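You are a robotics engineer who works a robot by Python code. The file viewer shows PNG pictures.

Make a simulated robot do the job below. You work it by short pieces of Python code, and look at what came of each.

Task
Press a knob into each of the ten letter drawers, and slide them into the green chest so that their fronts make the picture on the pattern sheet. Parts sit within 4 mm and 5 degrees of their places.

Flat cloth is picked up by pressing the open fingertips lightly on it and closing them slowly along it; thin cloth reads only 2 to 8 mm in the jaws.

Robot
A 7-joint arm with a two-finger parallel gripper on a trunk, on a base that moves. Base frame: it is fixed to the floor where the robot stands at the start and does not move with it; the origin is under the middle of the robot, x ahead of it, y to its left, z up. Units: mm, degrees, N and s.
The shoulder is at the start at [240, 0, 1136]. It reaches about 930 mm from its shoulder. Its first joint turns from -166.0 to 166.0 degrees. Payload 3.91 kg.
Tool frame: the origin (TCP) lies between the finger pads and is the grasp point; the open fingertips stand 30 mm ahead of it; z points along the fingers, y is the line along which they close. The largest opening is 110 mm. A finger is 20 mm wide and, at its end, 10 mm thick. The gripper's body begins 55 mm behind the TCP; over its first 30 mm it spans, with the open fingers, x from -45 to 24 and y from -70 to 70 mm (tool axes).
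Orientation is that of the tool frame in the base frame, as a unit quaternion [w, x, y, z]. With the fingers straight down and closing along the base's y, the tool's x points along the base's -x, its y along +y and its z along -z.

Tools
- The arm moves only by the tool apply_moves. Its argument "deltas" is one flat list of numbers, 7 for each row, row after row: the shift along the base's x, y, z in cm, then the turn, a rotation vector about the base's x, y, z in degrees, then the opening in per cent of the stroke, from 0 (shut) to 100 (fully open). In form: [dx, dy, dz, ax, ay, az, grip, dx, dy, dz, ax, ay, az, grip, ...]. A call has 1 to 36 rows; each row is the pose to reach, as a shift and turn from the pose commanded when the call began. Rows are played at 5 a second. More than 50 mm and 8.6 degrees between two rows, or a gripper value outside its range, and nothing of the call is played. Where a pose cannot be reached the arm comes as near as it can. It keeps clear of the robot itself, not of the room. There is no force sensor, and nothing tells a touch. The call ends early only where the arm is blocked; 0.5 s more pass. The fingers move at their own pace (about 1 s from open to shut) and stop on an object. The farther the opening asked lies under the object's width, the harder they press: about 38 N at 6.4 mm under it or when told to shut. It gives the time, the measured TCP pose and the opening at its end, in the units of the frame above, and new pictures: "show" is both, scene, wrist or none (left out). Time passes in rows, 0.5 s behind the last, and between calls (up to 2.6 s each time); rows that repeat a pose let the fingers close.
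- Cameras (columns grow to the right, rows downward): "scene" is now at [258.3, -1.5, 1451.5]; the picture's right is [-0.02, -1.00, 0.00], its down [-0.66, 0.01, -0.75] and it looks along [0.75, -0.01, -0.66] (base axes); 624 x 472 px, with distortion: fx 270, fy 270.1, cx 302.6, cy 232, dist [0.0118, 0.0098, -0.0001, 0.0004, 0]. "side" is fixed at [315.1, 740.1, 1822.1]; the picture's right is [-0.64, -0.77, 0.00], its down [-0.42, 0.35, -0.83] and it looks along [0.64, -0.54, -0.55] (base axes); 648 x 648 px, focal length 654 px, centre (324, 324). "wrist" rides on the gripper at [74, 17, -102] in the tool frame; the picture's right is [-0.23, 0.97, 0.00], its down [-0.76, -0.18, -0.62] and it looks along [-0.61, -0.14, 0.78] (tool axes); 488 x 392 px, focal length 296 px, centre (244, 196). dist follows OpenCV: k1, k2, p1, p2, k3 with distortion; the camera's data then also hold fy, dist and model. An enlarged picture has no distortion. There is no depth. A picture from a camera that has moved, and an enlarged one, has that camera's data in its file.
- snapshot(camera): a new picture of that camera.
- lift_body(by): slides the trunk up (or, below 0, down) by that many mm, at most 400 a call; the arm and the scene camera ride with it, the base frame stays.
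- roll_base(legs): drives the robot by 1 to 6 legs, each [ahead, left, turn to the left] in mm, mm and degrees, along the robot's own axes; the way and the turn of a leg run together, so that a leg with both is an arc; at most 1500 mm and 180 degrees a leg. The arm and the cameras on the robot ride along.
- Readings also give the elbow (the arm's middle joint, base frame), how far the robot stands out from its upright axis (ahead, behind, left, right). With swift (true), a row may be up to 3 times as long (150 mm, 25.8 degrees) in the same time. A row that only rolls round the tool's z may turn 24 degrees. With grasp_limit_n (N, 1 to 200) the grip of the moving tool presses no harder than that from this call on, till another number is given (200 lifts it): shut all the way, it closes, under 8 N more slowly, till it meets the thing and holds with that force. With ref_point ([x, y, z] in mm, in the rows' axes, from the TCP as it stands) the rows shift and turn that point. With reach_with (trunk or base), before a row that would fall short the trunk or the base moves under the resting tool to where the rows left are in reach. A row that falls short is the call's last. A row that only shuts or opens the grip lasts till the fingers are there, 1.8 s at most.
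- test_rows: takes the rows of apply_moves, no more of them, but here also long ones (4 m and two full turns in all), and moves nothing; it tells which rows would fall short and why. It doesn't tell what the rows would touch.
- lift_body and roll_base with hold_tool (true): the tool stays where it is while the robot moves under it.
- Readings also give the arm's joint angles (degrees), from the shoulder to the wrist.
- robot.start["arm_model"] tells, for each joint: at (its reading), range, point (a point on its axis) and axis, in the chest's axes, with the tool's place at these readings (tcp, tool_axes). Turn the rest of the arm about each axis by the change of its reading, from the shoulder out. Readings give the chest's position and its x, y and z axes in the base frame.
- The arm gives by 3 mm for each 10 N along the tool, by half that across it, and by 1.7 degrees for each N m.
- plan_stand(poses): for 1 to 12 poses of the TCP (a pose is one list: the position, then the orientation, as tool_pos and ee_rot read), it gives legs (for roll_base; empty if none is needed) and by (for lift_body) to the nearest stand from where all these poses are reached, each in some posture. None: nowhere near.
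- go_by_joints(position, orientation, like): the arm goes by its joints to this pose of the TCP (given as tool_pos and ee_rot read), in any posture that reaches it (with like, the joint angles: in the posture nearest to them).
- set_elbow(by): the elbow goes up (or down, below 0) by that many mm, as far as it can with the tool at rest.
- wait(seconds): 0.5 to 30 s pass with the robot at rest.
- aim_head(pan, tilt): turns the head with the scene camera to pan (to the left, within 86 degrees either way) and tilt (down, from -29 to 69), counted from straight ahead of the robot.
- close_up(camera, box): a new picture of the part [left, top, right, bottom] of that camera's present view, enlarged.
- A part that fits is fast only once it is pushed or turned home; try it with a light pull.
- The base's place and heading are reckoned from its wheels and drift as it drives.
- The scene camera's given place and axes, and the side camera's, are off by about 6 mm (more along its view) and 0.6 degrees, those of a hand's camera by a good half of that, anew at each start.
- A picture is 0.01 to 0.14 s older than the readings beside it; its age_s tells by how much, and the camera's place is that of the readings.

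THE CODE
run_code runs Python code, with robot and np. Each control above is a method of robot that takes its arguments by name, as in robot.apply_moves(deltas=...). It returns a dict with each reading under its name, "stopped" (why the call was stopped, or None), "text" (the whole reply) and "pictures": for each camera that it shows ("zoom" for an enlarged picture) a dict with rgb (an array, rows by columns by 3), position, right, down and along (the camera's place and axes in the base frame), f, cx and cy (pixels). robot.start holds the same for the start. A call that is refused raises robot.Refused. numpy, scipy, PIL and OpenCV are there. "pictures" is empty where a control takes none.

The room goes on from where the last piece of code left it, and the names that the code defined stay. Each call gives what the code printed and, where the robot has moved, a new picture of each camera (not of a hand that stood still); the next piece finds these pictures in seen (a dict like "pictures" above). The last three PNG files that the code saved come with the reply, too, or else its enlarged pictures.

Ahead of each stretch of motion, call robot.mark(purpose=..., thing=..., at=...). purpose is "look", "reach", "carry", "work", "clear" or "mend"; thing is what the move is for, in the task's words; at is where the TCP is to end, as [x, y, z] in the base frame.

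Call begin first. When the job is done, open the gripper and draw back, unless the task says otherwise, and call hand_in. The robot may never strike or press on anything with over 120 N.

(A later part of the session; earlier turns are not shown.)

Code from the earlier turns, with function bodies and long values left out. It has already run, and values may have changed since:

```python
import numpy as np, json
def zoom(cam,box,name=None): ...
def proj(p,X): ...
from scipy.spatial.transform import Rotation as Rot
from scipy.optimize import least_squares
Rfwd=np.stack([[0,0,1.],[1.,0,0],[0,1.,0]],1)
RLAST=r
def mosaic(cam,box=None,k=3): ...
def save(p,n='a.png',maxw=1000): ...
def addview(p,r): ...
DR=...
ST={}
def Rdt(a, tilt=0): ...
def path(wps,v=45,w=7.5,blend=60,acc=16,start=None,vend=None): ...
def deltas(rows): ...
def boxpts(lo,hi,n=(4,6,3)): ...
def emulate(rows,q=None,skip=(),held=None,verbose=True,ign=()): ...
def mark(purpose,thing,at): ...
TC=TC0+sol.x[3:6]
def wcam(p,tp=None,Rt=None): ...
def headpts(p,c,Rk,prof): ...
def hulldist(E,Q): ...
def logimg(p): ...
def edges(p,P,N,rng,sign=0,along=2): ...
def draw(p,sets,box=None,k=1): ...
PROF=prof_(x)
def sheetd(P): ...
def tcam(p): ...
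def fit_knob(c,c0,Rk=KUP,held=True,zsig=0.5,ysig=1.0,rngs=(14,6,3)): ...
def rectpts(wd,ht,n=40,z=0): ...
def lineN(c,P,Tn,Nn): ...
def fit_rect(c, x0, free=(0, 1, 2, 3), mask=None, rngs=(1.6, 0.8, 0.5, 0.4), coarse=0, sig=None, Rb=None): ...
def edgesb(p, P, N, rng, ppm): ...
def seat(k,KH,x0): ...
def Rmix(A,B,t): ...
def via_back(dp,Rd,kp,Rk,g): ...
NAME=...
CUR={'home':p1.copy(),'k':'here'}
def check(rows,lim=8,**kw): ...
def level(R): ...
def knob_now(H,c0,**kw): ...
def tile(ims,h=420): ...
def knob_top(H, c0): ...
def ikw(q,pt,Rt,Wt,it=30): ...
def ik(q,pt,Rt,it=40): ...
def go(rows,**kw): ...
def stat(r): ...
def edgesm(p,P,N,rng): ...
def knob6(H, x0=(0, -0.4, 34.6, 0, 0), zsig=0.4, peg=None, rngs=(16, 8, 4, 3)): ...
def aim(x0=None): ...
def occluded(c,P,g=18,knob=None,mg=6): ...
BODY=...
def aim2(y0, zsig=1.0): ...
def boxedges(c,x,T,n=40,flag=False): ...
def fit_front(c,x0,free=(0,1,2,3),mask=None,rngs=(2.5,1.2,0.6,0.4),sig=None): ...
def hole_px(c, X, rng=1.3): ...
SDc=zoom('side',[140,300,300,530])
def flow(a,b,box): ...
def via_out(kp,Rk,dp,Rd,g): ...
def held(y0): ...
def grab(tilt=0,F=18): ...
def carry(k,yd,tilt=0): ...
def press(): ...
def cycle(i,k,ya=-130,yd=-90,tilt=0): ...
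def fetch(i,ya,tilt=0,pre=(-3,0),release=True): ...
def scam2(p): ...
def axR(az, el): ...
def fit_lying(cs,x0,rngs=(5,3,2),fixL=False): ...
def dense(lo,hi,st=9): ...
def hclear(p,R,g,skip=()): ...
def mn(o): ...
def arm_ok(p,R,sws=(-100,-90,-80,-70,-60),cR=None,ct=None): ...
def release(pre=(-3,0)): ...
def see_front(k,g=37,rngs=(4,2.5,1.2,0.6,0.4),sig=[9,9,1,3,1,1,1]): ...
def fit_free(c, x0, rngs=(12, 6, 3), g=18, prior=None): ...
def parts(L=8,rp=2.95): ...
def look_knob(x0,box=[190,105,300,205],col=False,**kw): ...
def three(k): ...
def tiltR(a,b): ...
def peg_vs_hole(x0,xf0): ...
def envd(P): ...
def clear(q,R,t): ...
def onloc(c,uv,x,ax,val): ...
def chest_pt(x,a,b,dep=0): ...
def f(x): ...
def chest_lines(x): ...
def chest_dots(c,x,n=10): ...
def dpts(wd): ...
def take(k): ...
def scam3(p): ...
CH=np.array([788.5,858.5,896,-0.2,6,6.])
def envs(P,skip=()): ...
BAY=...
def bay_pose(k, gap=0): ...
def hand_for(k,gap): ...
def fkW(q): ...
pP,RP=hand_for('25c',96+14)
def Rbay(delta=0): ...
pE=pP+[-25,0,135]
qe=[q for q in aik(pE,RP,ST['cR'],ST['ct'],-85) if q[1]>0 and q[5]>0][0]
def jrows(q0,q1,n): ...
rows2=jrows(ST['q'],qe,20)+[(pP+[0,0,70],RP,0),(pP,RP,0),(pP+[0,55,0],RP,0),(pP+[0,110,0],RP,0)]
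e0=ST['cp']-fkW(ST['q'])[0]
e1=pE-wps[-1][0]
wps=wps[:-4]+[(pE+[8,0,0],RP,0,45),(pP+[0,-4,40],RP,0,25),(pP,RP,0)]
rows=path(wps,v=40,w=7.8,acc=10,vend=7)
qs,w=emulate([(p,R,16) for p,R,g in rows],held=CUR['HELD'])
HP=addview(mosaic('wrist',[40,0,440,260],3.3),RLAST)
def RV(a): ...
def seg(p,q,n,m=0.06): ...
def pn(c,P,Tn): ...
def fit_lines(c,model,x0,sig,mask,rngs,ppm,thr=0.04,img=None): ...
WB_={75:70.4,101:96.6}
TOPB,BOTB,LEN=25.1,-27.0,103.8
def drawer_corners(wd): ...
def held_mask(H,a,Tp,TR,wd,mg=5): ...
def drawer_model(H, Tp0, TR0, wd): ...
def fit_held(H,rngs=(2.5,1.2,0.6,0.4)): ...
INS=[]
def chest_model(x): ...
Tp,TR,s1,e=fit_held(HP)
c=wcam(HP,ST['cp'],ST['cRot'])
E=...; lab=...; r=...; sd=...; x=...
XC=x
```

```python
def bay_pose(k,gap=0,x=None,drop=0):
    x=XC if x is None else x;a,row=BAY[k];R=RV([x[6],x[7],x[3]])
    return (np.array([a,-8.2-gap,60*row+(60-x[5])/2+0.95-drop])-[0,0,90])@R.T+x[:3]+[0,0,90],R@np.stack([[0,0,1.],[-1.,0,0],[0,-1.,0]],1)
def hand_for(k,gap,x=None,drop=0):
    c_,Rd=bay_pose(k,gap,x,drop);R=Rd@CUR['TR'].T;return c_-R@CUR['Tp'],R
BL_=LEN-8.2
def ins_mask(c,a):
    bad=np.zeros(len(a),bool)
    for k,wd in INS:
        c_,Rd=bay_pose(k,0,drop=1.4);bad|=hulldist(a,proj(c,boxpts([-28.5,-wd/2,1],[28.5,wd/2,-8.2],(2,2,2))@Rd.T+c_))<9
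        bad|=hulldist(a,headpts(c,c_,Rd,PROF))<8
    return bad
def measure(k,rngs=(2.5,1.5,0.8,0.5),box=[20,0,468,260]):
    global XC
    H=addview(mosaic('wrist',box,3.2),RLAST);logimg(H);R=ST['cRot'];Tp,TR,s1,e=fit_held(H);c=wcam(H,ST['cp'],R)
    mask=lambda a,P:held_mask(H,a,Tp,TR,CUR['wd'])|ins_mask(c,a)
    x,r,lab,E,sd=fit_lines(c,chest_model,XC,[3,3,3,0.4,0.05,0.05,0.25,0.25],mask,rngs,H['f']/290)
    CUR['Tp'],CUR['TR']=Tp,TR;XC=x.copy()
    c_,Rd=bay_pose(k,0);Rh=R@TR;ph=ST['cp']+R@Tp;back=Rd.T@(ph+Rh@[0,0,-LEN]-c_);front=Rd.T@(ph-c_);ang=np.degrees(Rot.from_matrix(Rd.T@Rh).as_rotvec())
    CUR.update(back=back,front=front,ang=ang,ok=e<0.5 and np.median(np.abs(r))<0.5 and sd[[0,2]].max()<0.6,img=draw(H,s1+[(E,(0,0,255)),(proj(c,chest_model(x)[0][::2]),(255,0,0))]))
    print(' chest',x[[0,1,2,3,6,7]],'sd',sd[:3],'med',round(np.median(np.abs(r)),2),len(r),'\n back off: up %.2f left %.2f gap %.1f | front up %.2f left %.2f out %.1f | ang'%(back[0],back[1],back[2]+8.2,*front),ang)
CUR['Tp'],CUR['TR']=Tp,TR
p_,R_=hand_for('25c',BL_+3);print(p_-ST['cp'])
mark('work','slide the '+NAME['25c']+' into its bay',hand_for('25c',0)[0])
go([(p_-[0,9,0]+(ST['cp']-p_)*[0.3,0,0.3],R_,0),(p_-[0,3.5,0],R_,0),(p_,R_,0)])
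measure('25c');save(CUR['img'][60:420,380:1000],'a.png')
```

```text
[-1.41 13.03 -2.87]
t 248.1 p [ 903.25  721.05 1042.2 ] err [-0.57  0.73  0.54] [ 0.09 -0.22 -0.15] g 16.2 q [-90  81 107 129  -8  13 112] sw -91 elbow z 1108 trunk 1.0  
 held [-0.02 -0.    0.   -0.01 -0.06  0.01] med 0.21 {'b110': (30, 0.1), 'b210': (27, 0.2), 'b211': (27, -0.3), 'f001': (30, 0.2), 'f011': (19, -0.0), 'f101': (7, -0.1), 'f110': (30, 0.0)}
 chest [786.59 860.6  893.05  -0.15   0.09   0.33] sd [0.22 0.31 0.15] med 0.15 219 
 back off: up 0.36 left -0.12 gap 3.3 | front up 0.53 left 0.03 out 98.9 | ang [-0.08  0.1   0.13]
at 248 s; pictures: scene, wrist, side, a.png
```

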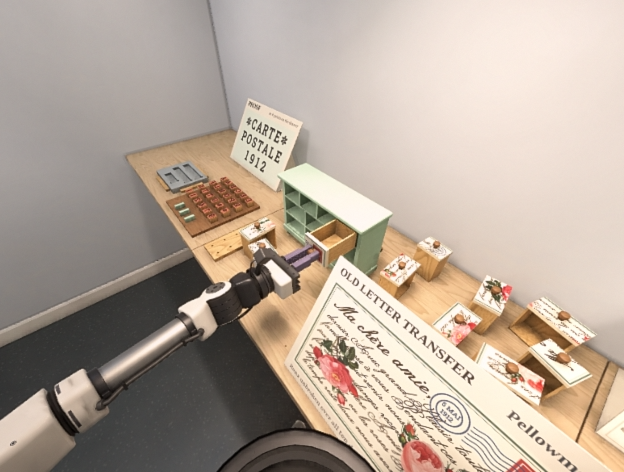

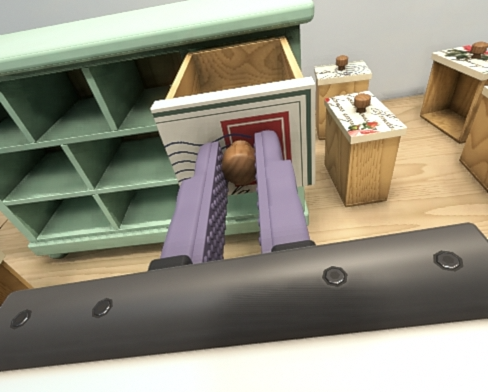

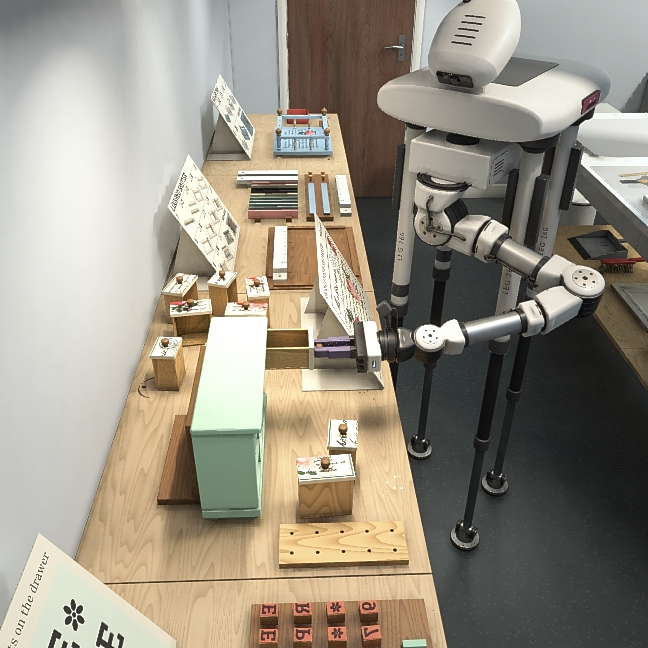

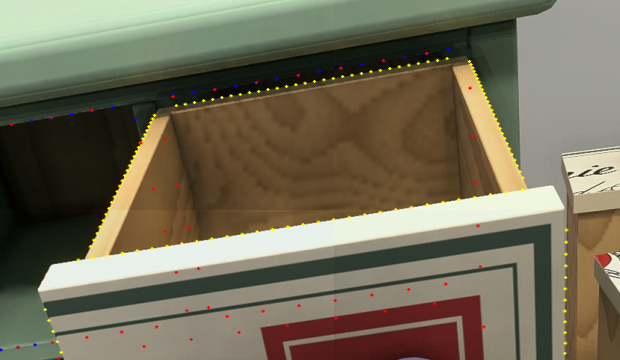

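```python
import inspect
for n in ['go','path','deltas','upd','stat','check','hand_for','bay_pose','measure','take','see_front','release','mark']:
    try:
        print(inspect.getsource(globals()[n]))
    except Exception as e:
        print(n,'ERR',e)
print(ST); print({k:v for k,v in CUR.items() if k!='img'}); print(XC); print(DR); print(BAY); print(NAME)
r=robot.snapshot(camera='wrist')
from PIL import Image
Image.fromarray(r['pictures']['wrist']['rgb']).resize((976,784)).save('w.png')
```

```text
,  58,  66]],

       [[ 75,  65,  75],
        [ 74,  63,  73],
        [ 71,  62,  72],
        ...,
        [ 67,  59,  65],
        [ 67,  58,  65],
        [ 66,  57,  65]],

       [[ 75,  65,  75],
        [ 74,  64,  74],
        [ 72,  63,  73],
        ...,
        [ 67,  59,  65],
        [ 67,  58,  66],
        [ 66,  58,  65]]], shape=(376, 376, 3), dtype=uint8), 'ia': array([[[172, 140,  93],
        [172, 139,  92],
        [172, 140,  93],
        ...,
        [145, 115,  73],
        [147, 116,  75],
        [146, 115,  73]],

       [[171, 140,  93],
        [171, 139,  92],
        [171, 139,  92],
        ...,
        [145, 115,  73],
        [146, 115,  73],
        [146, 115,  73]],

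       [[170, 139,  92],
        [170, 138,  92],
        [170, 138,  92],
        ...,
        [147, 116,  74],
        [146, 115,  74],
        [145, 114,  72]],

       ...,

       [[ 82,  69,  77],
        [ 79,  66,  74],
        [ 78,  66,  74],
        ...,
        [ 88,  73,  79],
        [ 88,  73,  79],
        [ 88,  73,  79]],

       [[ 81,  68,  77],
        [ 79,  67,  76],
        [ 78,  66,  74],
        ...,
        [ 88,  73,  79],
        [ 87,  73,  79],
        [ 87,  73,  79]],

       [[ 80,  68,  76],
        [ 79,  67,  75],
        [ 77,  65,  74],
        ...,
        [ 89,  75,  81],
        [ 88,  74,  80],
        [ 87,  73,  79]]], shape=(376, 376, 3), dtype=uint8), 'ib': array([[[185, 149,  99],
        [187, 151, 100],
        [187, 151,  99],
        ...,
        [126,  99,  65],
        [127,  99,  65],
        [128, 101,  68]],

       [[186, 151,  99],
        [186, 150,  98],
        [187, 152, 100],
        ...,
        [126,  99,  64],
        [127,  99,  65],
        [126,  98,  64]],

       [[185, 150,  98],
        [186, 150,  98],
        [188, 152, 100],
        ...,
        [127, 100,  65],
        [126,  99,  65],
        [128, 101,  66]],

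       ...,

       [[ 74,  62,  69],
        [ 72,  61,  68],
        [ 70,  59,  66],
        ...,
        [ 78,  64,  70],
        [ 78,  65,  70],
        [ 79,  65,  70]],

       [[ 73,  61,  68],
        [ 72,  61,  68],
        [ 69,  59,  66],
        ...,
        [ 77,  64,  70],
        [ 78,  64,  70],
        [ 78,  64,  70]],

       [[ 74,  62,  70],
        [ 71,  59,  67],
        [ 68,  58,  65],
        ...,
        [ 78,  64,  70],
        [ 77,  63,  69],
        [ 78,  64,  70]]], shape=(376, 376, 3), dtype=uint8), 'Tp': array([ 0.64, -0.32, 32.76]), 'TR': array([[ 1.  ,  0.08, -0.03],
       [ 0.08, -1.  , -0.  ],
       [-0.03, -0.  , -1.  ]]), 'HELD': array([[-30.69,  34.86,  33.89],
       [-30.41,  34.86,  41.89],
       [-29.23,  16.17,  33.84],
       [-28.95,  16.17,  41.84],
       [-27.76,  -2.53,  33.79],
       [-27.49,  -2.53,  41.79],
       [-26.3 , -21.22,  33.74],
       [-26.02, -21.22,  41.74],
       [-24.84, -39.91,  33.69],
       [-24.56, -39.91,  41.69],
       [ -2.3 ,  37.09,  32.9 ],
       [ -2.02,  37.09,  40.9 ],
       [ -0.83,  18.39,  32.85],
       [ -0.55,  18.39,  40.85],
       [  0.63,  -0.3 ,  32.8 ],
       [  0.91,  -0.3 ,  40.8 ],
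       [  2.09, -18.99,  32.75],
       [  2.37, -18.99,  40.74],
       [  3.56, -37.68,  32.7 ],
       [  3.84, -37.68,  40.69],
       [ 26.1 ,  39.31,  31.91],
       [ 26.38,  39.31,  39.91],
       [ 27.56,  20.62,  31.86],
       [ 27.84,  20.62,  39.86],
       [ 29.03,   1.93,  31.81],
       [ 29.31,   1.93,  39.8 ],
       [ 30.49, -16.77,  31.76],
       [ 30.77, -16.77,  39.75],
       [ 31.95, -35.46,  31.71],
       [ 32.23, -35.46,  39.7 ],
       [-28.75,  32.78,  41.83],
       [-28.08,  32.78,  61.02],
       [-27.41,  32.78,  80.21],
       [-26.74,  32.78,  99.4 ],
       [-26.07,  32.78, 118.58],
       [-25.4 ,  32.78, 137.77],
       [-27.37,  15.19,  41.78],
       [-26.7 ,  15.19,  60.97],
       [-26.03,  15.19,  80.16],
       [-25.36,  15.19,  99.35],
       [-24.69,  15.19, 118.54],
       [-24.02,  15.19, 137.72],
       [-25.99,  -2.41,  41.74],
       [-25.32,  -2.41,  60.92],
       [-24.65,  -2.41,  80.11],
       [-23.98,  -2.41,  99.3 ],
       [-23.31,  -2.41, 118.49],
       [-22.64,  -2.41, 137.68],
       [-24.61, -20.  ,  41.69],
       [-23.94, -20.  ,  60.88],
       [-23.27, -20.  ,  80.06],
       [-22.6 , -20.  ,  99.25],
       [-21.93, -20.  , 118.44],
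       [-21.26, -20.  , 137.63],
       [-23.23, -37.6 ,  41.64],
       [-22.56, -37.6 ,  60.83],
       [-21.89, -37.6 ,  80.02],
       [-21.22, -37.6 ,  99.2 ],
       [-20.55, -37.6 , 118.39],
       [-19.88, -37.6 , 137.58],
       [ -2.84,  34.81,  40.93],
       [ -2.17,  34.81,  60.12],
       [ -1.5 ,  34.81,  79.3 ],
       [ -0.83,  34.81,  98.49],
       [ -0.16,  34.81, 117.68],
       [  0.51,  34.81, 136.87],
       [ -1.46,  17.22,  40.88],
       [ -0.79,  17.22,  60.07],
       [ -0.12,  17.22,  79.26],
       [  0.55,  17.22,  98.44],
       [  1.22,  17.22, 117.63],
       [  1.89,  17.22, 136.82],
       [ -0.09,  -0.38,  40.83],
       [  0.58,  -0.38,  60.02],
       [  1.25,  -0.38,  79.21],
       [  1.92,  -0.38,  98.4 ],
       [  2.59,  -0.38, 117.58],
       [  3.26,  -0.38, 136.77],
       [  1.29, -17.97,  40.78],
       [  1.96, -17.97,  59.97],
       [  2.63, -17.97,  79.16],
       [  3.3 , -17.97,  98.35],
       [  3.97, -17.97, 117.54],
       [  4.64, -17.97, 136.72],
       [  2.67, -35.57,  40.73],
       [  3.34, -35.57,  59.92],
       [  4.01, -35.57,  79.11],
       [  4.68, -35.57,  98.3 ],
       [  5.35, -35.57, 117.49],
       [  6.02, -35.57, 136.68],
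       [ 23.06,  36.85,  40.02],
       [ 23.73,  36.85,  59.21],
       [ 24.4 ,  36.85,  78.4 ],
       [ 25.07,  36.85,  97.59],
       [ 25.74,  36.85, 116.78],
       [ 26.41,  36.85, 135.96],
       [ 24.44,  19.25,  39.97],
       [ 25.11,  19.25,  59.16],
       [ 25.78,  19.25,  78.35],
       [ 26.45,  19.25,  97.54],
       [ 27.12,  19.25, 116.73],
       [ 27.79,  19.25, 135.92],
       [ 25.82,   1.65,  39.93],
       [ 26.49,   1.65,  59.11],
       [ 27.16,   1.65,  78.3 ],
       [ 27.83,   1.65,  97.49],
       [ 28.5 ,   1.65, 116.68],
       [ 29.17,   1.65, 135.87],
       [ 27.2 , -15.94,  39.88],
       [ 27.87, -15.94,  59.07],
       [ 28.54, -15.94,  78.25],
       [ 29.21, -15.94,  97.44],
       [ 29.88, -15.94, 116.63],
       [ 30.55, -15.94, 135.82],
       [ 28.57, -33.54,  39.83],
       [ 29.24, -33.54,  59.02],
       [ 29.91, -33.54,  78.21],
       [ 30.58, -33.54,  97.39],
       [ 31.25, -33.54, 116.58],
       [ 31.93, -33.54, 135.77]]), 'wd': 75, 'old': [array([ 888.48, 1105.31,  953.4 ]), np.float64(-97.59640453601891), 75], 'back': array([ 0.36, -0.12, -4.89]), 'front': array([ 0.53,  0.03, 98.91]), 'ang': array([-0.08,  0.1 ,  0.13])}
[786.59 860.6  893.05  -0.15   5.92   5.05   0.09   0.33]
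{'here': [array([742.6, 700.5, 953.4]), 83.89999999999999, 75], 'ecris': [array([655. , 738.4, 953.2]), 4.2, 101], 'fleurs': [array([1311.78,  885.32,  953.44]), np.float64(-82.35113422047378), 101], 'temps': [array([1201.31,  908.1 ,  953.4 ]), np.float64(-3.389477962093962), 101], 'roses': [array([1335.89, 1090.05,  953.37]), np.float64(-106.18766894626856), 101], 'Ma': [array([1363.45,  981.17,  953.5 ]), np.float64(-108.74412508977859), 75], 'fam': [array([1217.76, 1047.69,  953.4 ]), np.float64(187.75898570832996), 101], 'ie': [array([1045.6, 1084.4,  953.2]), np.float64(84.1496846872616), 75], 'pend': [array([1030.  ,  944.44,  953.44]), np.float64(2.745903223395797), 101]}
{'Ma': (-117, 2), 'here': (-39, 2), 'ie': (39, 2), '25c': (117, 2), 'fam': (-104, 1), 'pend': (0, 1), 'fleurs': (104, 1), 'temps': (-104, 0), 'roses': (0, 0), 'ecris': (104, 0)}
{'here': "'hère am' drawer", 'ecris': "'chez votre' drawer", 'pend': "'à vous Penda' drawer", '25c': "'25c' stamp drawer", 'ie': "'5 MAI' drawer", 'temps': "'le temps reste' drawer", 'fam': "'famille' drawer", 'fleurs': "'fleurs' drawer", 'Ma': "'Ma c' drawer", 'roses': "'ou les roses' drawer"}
at 248 s; pictures: w.png
```

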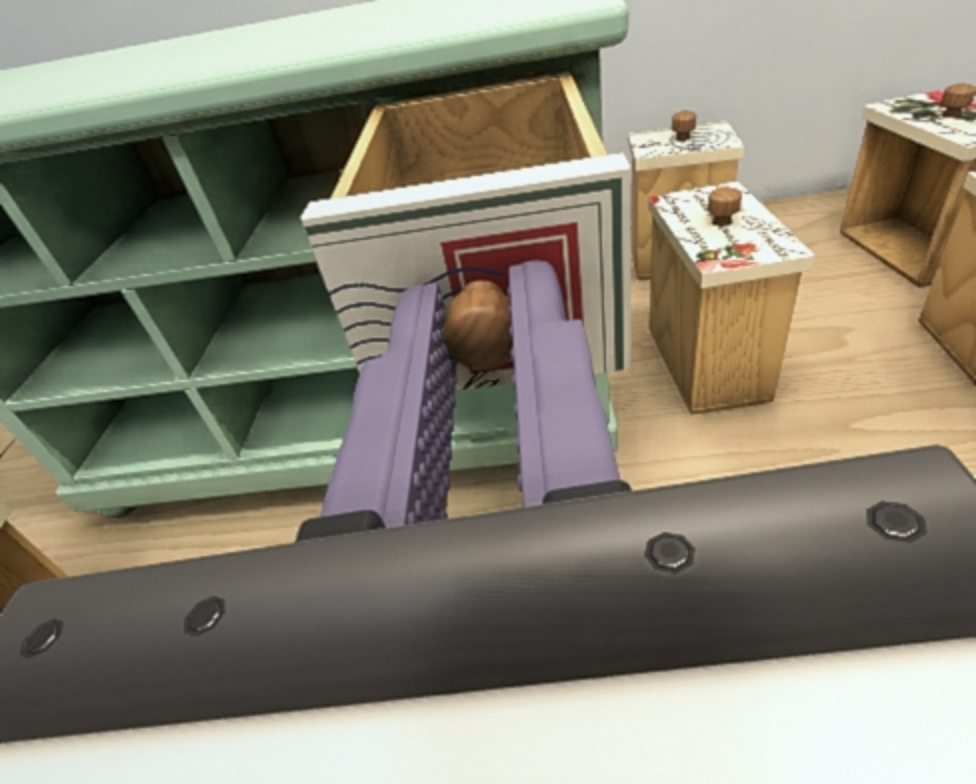

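```python
import types
k='25c'
p,R=hand_for(k,BL_-4.5)
print(p-ST['cp'],np.degrees(Rot.from_matrix(R@ST['cRot'].T).as_rotvec()))
mark('carry',NAME[k]+' into its bay',hand_for(k,0,drop=1)[0])
p0=ST['cp'].copy()
go([(p0+(p-p0)*s,R,0) for s in (0.4,0.7,1)])
XC0=XC.copy()
measure(k); print(XC-XC0)
save(CUR['img'],'m.png')
```

```text
[ 0.1   7.81 -0.58] [0.1  0.13 0.08]
t 249.2 p [ 903.26  728.29 1040.2 ] err [-0.66  0.16 -0.89] [ 0.06 -0.02  0.09] g 16.2 q [-90  80 107 129  -8  11 113] sw -92 elbow z 1098 trunk 1.0  
 held [-0.02 -0.06  0.08 -0.07 -0.01 -0.02] med 0.21 {'b110': (30, 0.1), 'b210': (27, 0.2), 'b211': (27, -0.4), 'f001': (30, 0.3), 'f011': (19, -0.1), 'f101': (7, 0.1), 'f110': (30, 0.0)}
 chest [787.35 861.   893.86  -0.36   0.13   0.24] sd [0.22 0.31 0.15] med 0.11 215 
 back off: up -1.05 left 0.61 gap -4.6 | front up -0.96 left 0.36 out 91.0 | ang [ 0.14  0.05 -0.07]
[ 0.76  0.4   0.81 -0.21  0.   -0.01  0.04 -0.09]
at 249 s; pictures: scene, wrist, side, m.png
```

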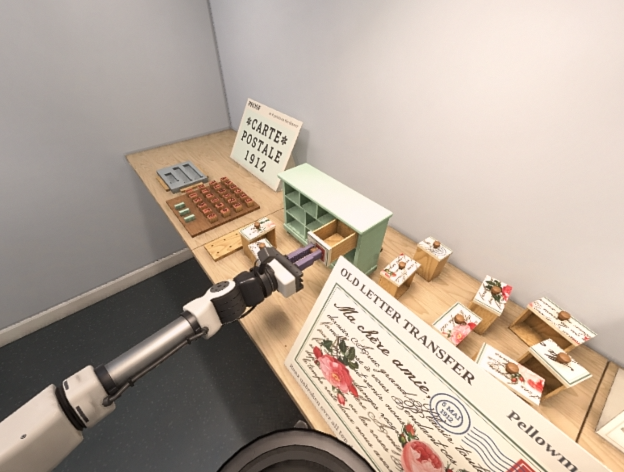

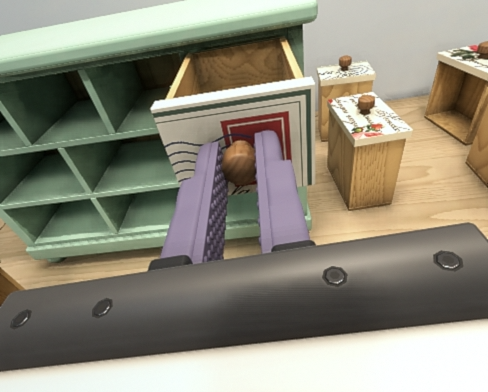

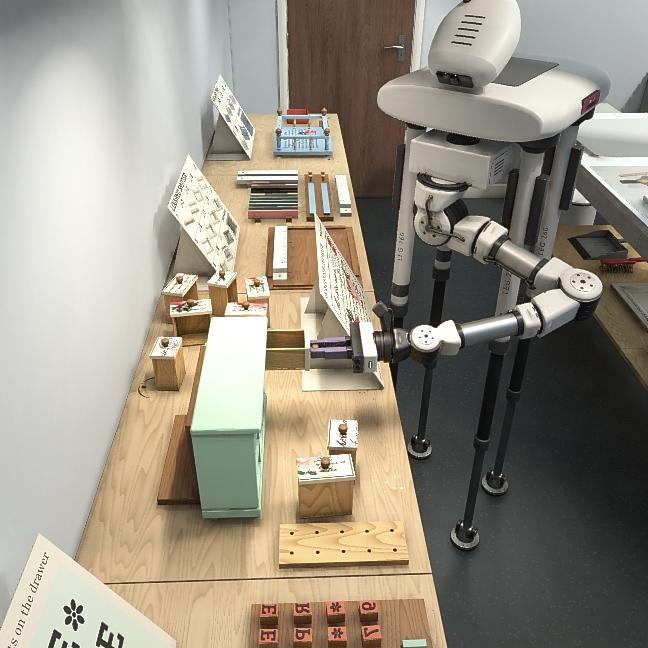

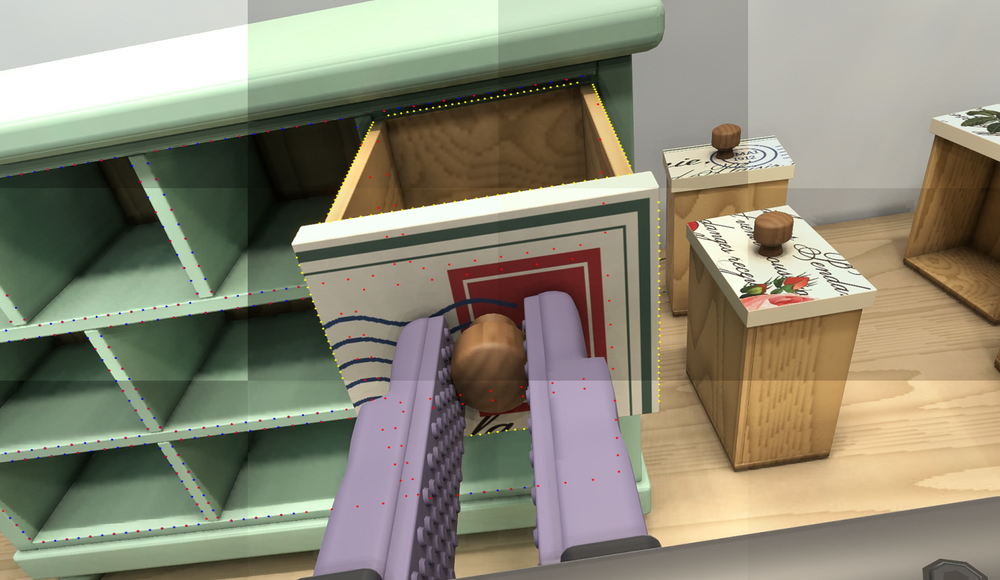

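```python
XC=(XC+XC0)/2+0.25*(XC-XC0)
p,R=hand_for(k,-1.0,drop=0.8)
p0=ST['cp'].copy()
rows=path([(p,R,0)],v=22,acc=7,vend=3)
print(len(rows),[round(r[0][1]-p0[1],1) for r in rows])
qs,w=emulate(rows,held=None)
print(robot.test_rows(deltas=deltas(rows))['text'])
mark('carry',NAME[k]+' into its bay',p)
go(rows)
H=addview(mosaic('wrist',[20,0,468,260],3.2),RLAST);logimg(H)
save(H['rgb'],'m.png')
```

```text
10 [np.float64(3.2), np.float64(12.5), np.float64(27.8), np.float64(44.7), np.float64(59.0), np.float64(70.7), np.float64(79.9), np.float64(86.5), np.float64(90.5), np.float64(92.0)]
10 rows, ik err 0.0 end q [-74.15  75.78 102.65 123.38  -8.64   1.32 113.26] swivel -92 -97 
 min [-88.97  75.78 102.65 123.38  -8.64   1.32 112.6 ] max [-74.15  80.41 106.76 129.18  -7.94  10.71 113.26] 
 near: {('hand', 'sheet'): (19, 0), ('fing', 'chest'): (6, 9), ('arm', 'self'): (35, 0)}
every row is in reach
t 251.4 p [ 904.72  818.76 1040.7 ] err [ 0.07 -1.34 -0.48] [ 0.1  -0.01  0.  ] g 16.2 q [-74  76 103 123  -7   1 111] sw -97 elbow z 1072 trunk 1.0
at 251 s; pictures: scene, wrist, side, m.png
```

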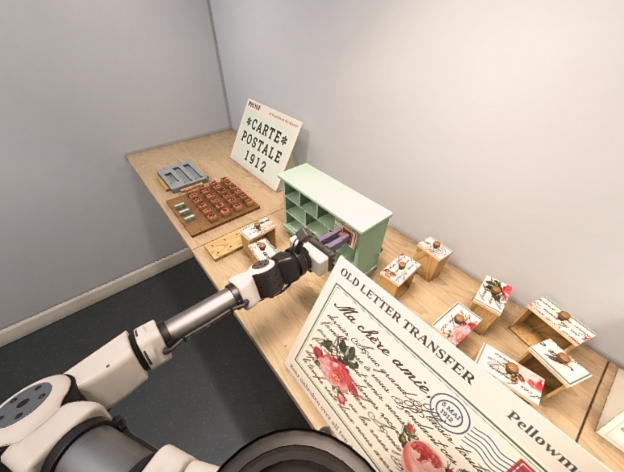

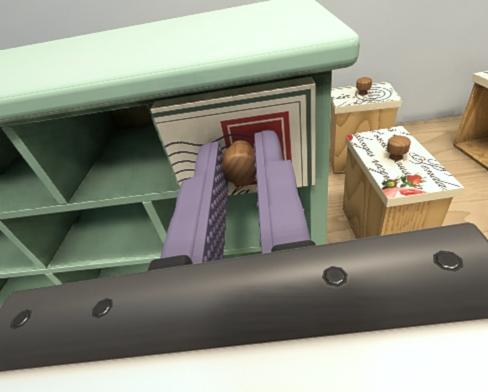

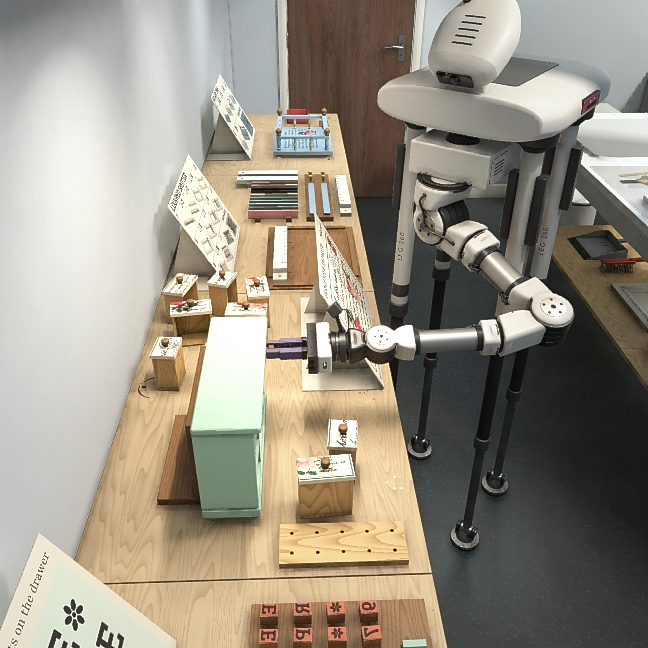

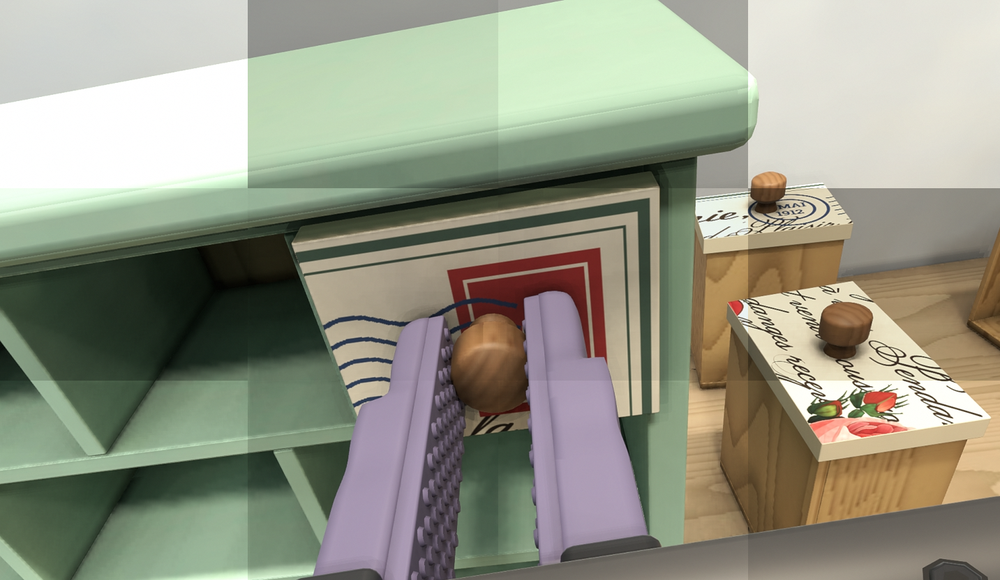

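```python
def seated(k,H=None):
    H=addview(mosaic('wrist',[20,0,468,260],3.2),RLAST) if H is None else H;logimg(H);R=ST['cRot'];Tp,TR=CUR['Tp'],CUR['TR'];c=wcam(H,ST['cp'],R)
    fr=proj(tcam(H),drawer_corners(CUR['wd'])[0]@TR.T+Tp)
    mask=lambda a,P:occluded(H,a)|(hulldist(a,fr)<6)|ins_mask(c,a)
    x,r,lab,E,sd=fit_lines(c,chest_model,XC,[3,3,3,0.3,0.05,0.05,0.15,0.15],mask,(2.5,1.5,0.8,0.5),H['f']/200)
    c_,Rd=bay_pose(k,0,x);ph=ST['cp']+R@Tp;front=Rd.T@(ph-c_)
    print(' chest',x[[0,1,2,3,6,7]],'sd',sd[:3],'med',round(np.median(np.abs(r)),2),len(r),'| front up %.2f left %.2f out %.2f'%tuple(front),np.degrees(Rot.from_matrix(Rd.T@R@TR).as_rotvec()))
    CUR['img']=draw(H,[(E,(0,0,255)),(proj(c,chest_model(x)[0][::2]),(255,0,0))]);return x,front
x,fr_=seated('25c',H);save(CUR['img'],'m.png')
```

```text
chest [787.21 862.89 893.49  -0.38   0.16   0.22] sd [0.23 0.24 0.19] med 0.21 70 | front up -0.71 left -0.00 out 0.81 [ 0.07  0.04 -0.04]
at 251 s; pictures: m.png
```

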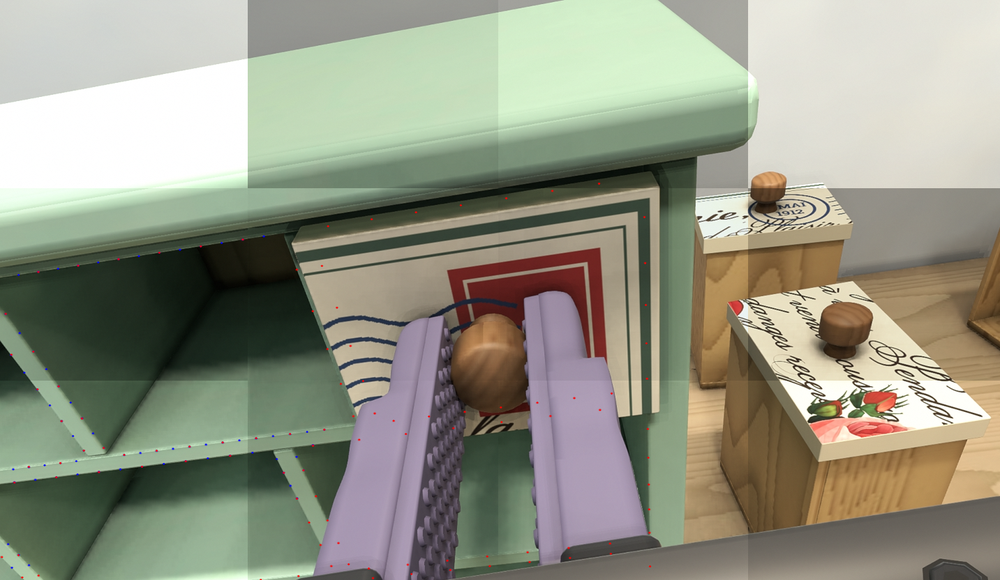

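```python
R=ST['cRot'];p=ST['cp']+[0,1.6,0]
mark('carry',NAME[k]+' pushed home',p)
go([(p-[0,0.6,0],R,0),(p,R,0)])
x,fr_=seated(k);save(CUR['img'],'m.png')
```

```text
t 251.9 p [ 904.66  818.85 1040.7 ] err [ 0.01 -2.86 -0.48] [-0.02 -0.05  0.11] g 16.2 q [-74  76 103 123  -7   1 111] sw -97 elbow z 1072 trunk 1.0  
 chest [792.26 852.88 897.66  -0.31   0.1    0.24] sd [0.35 0.32 0.23] med 0.2 35 | front up -4.89 left 5.11 out -10.56 [-0.   -0.02 -0.02]
at 252 s; pictures: scene, wrist, side, m.png
```

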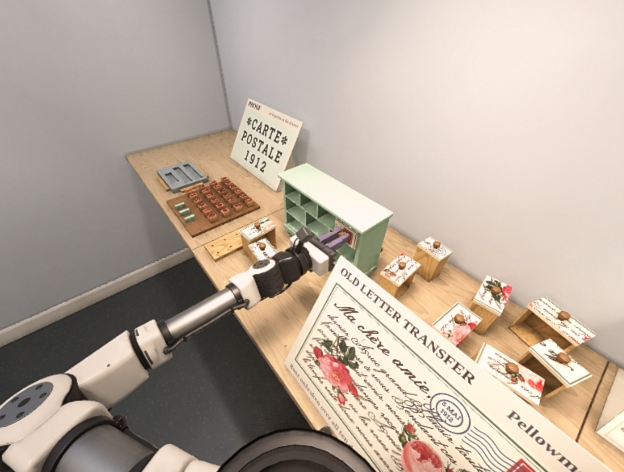

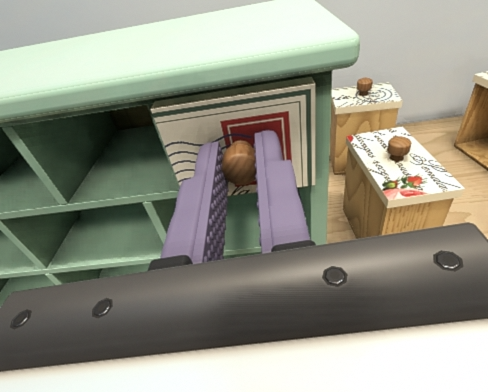

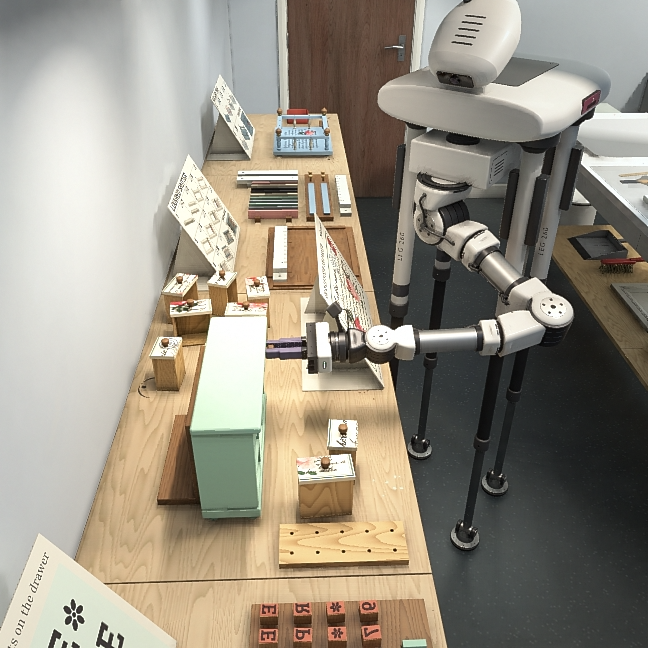

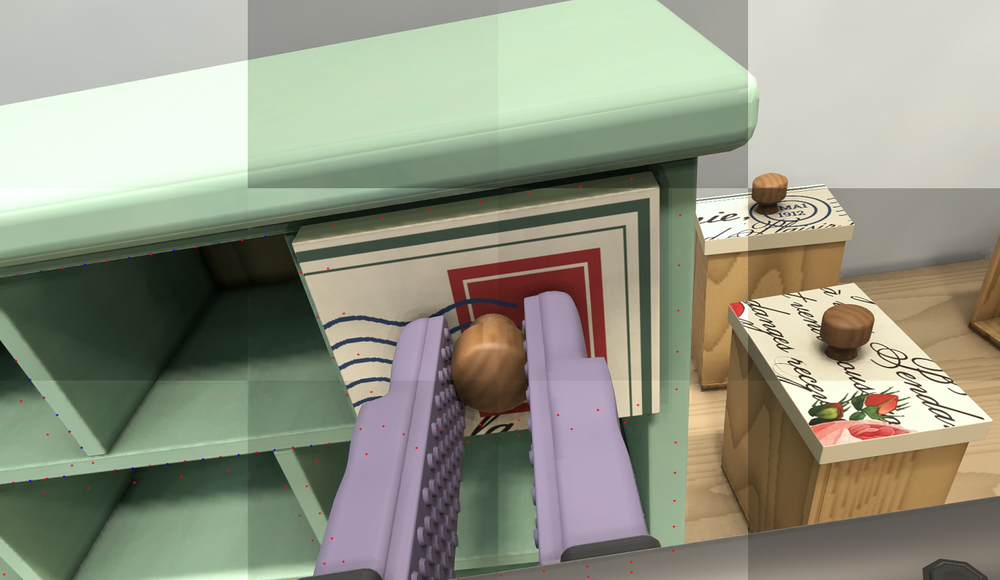

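```python
import cv2
H2=addview(mosaic('wrist',[20,0,468,260],3.2),RLAST);logimg(H2)
def klt(A,B,pts,win=61):
    a=cv2.cvtColor(A,cv2.COLOR_RGB2GRAY);b=cv2.cvtColor(B,cv2.COLOR_RGB2GRAY)
    p=np.array(pts,np.float32).reshape(-1,1,2)
    q,st,e=cv2.calcOpticalFlowPyrLK(a,b,p,None,winSize=(win,win),maxLevel=2)
    return (q-p).reshape(-1,2)
s=H['rgb'].shape[1]/1000;print(H['rgb'].shape,H['f'])
pts=np.array([[845,325],[850,410],[768,190],[800,210],[100,453],[280,450],[750,90],[695,160],[450,272],[600,250]])*s
print(np.round(klt(H['rgb'],H2['rgb'],pts),2))
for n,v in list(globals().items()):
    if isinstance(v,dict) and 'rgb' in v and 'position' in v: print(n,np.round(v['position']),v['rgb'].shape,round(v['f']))
SIDE0=zoom('side',[150,300,370,520]) 
save(SIDE0['rgb'],'m.png')
```

```text
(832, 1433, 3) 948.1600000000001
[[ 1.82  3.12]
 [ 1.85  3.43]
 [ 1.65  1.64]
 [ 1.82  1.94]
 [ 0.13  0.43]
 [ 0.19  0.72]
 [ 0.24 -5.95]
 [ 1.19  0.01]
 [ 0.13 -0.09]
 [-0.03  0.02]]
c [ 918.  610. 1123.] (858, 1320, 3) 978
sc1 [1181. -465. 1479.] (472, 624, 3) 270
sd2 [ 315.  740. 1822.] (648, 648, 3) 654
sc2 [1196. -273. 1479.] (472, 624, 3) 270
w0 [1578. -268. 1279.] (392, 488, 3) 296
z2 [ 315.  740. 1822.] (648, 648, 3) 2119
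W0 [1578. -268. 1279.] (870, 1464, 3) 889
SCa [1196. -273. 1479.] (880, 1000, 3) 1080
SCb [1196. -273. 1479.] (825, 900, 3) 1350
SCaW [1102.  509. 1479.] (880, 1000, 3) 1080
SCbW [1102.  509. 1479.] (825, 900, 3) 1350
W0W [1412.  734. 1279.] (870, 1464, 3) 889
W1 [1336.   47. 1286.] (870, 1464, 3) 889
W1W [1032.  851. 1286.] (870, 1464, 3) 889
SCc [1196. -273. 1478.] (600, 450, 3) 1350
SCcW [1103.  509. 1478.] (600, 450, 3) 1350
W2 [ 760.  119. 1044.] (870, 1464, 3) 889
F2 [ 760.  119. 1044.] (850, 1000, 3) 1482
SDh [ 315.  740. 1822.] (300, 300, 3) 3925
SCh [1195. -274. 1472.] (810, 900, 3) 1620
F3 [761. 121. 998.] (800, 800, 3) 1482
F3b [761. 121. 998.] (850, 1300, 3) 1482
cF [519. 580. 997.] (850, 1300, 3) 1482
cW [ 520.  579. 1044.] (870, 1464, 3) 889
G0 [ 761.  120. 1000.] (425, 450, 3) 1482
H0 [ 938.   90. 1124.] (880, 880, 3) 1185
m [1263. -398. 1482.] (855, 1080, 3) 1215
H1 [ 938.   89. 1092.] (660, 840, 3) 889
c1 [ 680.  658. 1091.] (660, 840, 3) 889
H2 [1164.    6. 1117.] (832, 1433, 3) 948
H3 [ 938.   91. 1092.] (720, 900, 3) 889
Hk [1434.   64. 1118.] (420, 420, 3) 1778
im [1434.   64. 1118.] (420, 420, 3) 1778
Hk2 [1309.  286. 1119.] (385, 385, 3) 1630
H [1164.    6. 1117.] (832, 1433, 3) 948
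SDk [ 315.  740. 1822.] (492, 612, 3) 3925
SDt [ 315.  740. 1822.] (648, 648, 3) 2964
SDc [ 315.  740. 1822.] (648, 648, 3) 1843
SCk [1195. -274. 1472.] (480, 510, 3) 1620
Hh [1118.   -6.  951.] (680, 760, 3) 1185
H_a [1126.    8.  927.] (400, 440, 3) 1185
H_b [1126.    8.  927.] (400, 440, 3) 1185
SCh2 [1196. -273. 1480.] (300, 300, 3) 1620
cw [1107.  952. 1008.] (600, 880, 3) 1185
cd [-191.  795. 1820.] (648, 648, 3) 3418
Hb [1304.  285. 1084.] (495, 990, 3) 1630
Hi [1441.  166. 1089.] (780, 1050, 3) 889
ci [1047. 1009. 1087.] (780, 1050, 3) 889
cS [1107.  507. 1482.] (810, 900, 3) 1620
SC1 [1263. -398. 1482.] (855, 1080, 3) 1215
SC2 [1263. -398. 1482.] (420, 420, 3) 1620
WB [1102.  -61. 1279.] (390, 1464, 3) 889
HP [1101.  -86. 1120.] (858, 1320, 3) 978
at 252 s; pictures: m.png
```

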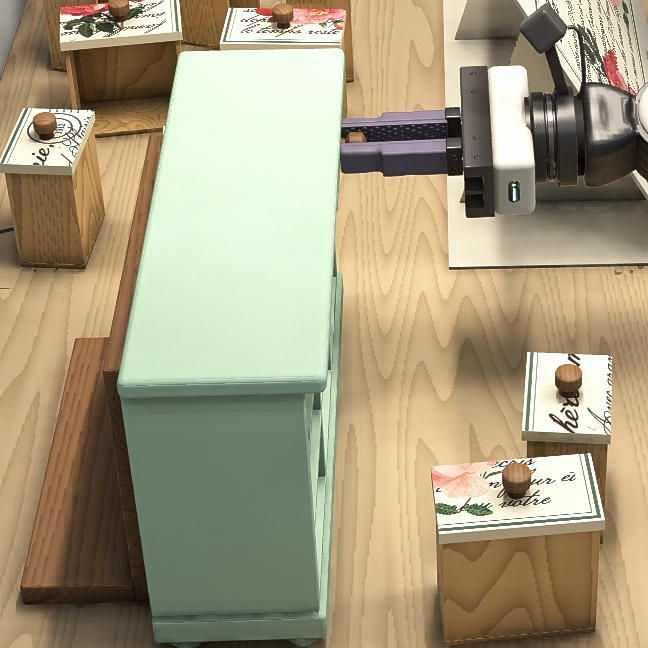

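```python
def boxof(P,f0=654,c0=(324,324)):
    k_=P['f']/f0;l=c0[0]-P['cx']/k_;t=c0[1]-P['cy']/k_;return [round(l),round(t),round(l+P['rgb'].shape[1]/k_),round(t+P['rgb'].shape[0]/k_)]
for n in ['SDc','SDt','z2','SDk']: print(n,boxof(globals()[n]))
b=boxof(SDc);N=zoom('side',b)
save(np.concatenate([SDc['rgb'],N['rgb']],1),'m.png')
```

```text
SDc [105, 300, 335, 530]
SDt [272, 468, 415, 611]
z2 [240, 200, 440, 400]
SDk [258, 368, 360, 450]
at 252 s; pictures: m.png
```

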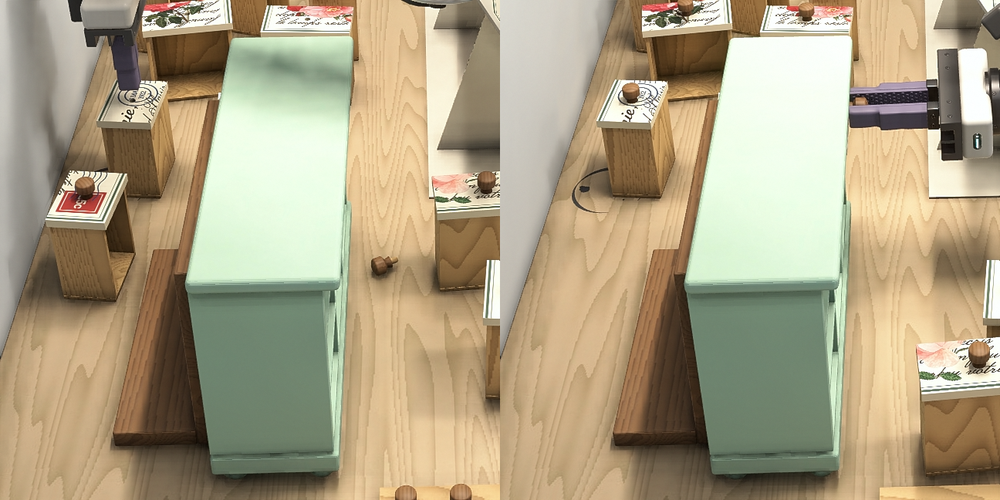

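```python
s=648/500
pts=np.array([[190,282],[338,282],[212,470],[338,468],[234,42],[116,440],[155,252],[178,272]])*s
print(np.round(klt(SDc['rgb'],N['rgb'],pts,31),2), 'mm/px ~',1150/1843)
save(np.concatenate([cv2.resize(SDc['rgb'][330:648,130:470],None,fx=1.5,fy=1.5,interpolation=cv2.INTER_CUBIC),cv2.resize(N['rgb'][330:648,130:470],None,fx=1.5,fy=1.5,interpolation=cv2.INTER_CUBIC)],1),'m.png')
```

```text
[[ -1.24   0.06]
 [ -0.75  -0.94]
 [ -0.01   0.03]
 [  0.54   0.06]
 [ -2.06  -0.07]
 [  0.03   0.  ]
 [-88.67 249.07]
 [ -1.02   0.12]] mm/px ~ 0.6239826370048833
at 252 s; pictures: m.png
```

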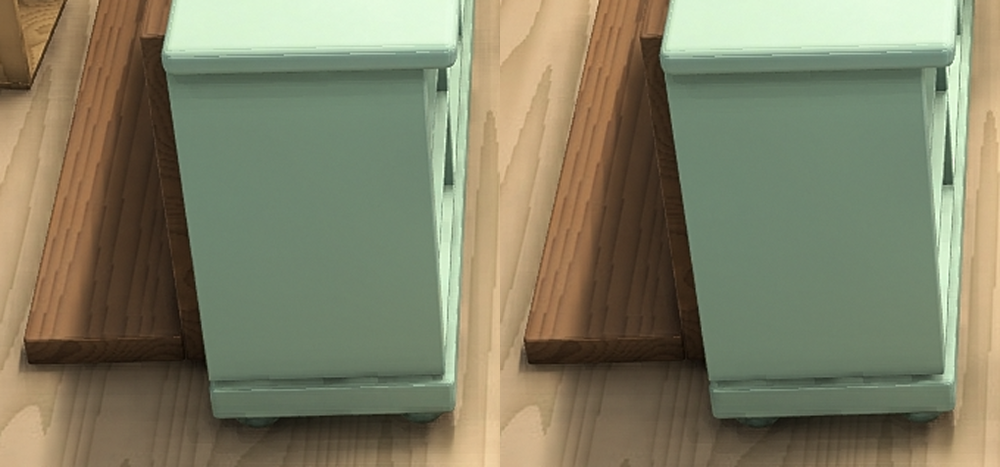

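```python
print(Rfwd); print(BODY.min(0),BODY.max(0))
def pickpose(k,yaw_=None,tilt=0):
    R=Rdt(DR[k][1] if yaw_ is None else yaw_,tilt);return DR[k][0]-R@[0.3,-0.4,33.6],R
k='here';pg,Rg=pickpose(k)
p0,R0=ST['cp']-[0,2,0],ST['cRot']
rows=path([(p0-[0,45,0],R0,34,18),([800,705,1060],Rmix(R0,Rg,0.6),34),(pg+[0,0,45],Rg,34,25),(pg,Rg,34)],start=(p0,R0,34),vend=8)
qs,w=emulate(rows,skip=(k,));print(np.round(qs).astype(int));print(np.round([r[0] for r in rows]))
```

```text
[[0. 1. 0.]
 [0. 0. 1.]
 [1. 0. 0.]]
[ -54.  -70. -230.] [110.24  70.   -55.  ]
18 rows, ik err 89.4 end q [ -14.08  105.01  142.89   68.4   -89.33 -114.81  121.82] swivel -81 -37 
 min [ -44.94  102.     88.16   68.4  -111.21 -114.81   82.17] max [-12.3  118.55 142.89 104.61 -89.33 -88.84 122.32] 
 near: {('arm', 'chest'): (-33, 16), ('hand', 'sheet'): (22, 1), ('hand', 'chest'): (42, 17), ('fing', 'chest'): (15, 0), ('fing', 'drawers'): (26, 17)}
[[ -41  102   89  101 -102  -89   82]
 [ -45  102   88  105 -102  -89   82]
 [ -45  103   89  103 -103  -94   84]
 [ -42  104   91   99 -103 -100   87]
 [ -40  105   94   95 -103 -105   90]
 [ -37  106   96   91 -102 -111   93]
 [ -34  109  103   87 -104 -113   97]
 [ -30  113  112   83 -107 -113  102]
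 [ -24  117  123   80 -109 -113  107]
 [ -18  119  135   76 -111 -113  112]
 [ -12  117  143   71 -111 -115  116]
 [ -13  116  143   73 -106 -115  117]
 [ -14  114  143   74 -100 -115  119]
 [ -15  113  143   74  -96 -115  121]
 [ -15  110  143   73  -92 -115  122]
 [ -15  108  143   71  -90 -115  122]
 [ -14  106  143   69  -90 -115  122]
 [ -14  105  143   68  -89 -115  122]]
[[ 905.  811. 1041.]
 [ 905.  788. 1041.]
 [ 894.  767. 1043.]
 [ 879.  758. 1046.]
 [ 865.  748. 1048.]
 [ 851.  739. 1051.]
 [ 837.  729. 1053.]
 [ 822.  720. 1056.]
 [ 808.  711. 1058.]
 [ 795.  706. 1056.]
 [ 783.  704. 1052.]
 [ 771.  703. 1046.]
 [ 760.  702. 1040.]
 [ 751.  701. 1036.]
 [ 744.  700. 1023.]
 [ 743.  700. 1003.]
 [ 743.  700.  991.]
 [ 743.  700.  987.]]
at 252 s; pictures: none, as the robot has not moved
```

```python
import dis
used=set()
def names(co):
    s_=set(i.argval for i in dis.get_instructions(co) if i.opname=='LOAD_GLOBAL')
    for c_ in co.co_consts:
        if isinstance(c_,types.CodeType): s_|=names(c_)
    return s_
for n,v in list(globals().items()):
    if isinstance(v,types.FunctionType) and v.__globals__ is globals():
        g_={x for x in names(v.__code__) if x in globals() and not isinstance(globals()[x],(types.FunctionType,types.ModuleType,type))}
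        if g_: print(n,sorted(g_),end='; ')
```

```text
zoom ['robot']; tf ['U', 'V']; onv ['V']; fk ['AX', 'PT', 'Q0', 'R0', 'TCP0']; ik ['RNG', 'WT']; aik ['LL', 'OFF', 'RNG', 'RZ0']; report ['KEY']; leg_to ['M0']; mosaic ['SIZE']; addview ['VIEWS']; toW ['MW', 'OW']; toB ['MW', 'OW']; Wp ['MW']; upd ['MW', 'ST']; path ['ST']; deltas ['MW', 'ST']; drawd ['DR']; emulate ['BODY', 'ST']; stat ['KEYS', 'ST']; go ['RUNS', 'ST', 'robot']; mark ['robot']; fres ['GS', 'W0', 'cor', 'notch']; f ['PTSC', 'cS']; wcam ['MW', 'RC', 'RC0', 'TC']; S ['s']; base_pose ['M0', 'MW', 'SCa', 'W0', 'W1', 'W2', 'Z']; campose ['BP', 'cams']; scam ['XB']; dcam ['XB']; circ ['AN']; hulldist ['DIRS']; tcam ['RC', 'TC']; fit_knob ['PROF', 'RCOL']; occluded ['KUP', 'PROF', 'RCOL']; cf ['XB']; seat ['RLAST', 'ST']; check ['robot']; knob_now ['ST']; fetch ['CUR', 'IGN', 'KN', 'NAME', 'OFFS', 'ST', 'robot']; carry ['CUR', 'DR', 'HOV', 'IGN', 'KPTS', 'NAME', 'ST']; aim ['CUR', 'DR', 'I3', 'RLAST', 'ST']; press ['CUR', 'DR', 'NAME', 'ST', 'TC']; knob_top ['KUP', 'PROF', 'RCOL', 'ST']; knob6 ['COL', 'KUP', 'PROF']; aim2 ['CUR', 'I3', 'RLAST', 'ST']; hole_px ['I3']; held ['RLAST']; grab ['CUR', 'ST']; cycle ['CUR', 'ST']; scam2 ['MW', 'XB']; parts ['RCOL']; hclear ['BODYD']; arm_ok ['ST']; release ['CUR', 'NAME', 'ST', 'robot']; see_front ['CUR', 'DR', 'I3', 'PROF', 'RLAST', 'ST']; look_knob ['RLAST', 'ST']; three ['DR', 'RLAST', 'robot', 'sd2']; peg_vs_hole ['PR', 'ST']; take ['CUR', 'DR', 'NAME', 'ST']; scam3 ['MW', 'XB']; bay_pose ['BAY', 'XC']; hand_for ['CUR']; fkW ['ST']; Rbay ['Rfwd']; drawer_corners ['BOTB', 'LEN', 'TOPB', 'WB_']; drawer_model ['BOTB', 'LEN', 'TC', 'TOPB', 'WB_']; fit_held ['CUR']; ins_mask ['INS', 'PROF']; measure ['CUR', 'LEN', 'RLAST', 'ST', 'XC']; seated ['CUR', 'RLAST', 'ST',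 'XC']; pickpose ['DR'];
at 252 s; pictures: none, as the robot has not moved
```

```python
am=robot.start['arm_model'];print({k_:(v if k_!='joints' else '') for k_,v in am.items()} if isinstance(am,dict) else am)
TA=np.array(am['tool_axes'],float) if not isinstance(am['tool_axes'],dict) else np.array([am['tool_axes'][a] for a in 'xyz'],float)
for cand in (TA,TA.T):
    R0=cand;p_,R_=fkW(ST['q']);print(p_-ST['p'],np.degrees(Rot.from_matrix(R_@ST['R'].T).magnitude()))
```

```text
{'at': [18.94, 99.73, 63.08, 110.19, -109.58, -111.11, -135.16], 'range': [[-164.0, 164.0], [-66.0, 124.0], [-147.0, 147.0], [2.0, 147.0], [-164.0, 164.0], [-115.0, 115.0], [-172.0, 172.0]], 'point': [[100.0, 0.0, 100.0], [100.0, 0.0, 0.0], [200.7, -34.5, 18.3], [422.8, -144.0, 76.6], [373.1, -240.4, 129.2], [211.2, -401.4, 217.4], [211.2, -401.4, 147.4]], 'axis': [[0.0, 0.0, -1.0], [-0.3246, -0.9459, 0.0], [0.9322, -0.3199, 0.1691], [-0.0044, -0.4772, -0.8788], [-0.6613, -0.6578, 0.3605], [-0.7052, 0.709, -0.0001], [-0.0002, -0.0004, -1.0]], 'slides': [False, False, False, False, False, False, False], 'tcp': [211.2, -401.5, 12.4], 'tool_axes': [[-1.0, -0.0002, 0.0002], [-0.0002, 1.0, -0.0004], [-0.0002, -0.0004, -1.0]]}
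[ 0.06  0.76 -0.11] 0.0431159849922134
[ 0.06  0.76 -0.11] 0.05177801926507737
at 252 s; pictures: none, as the robot has not moved
```

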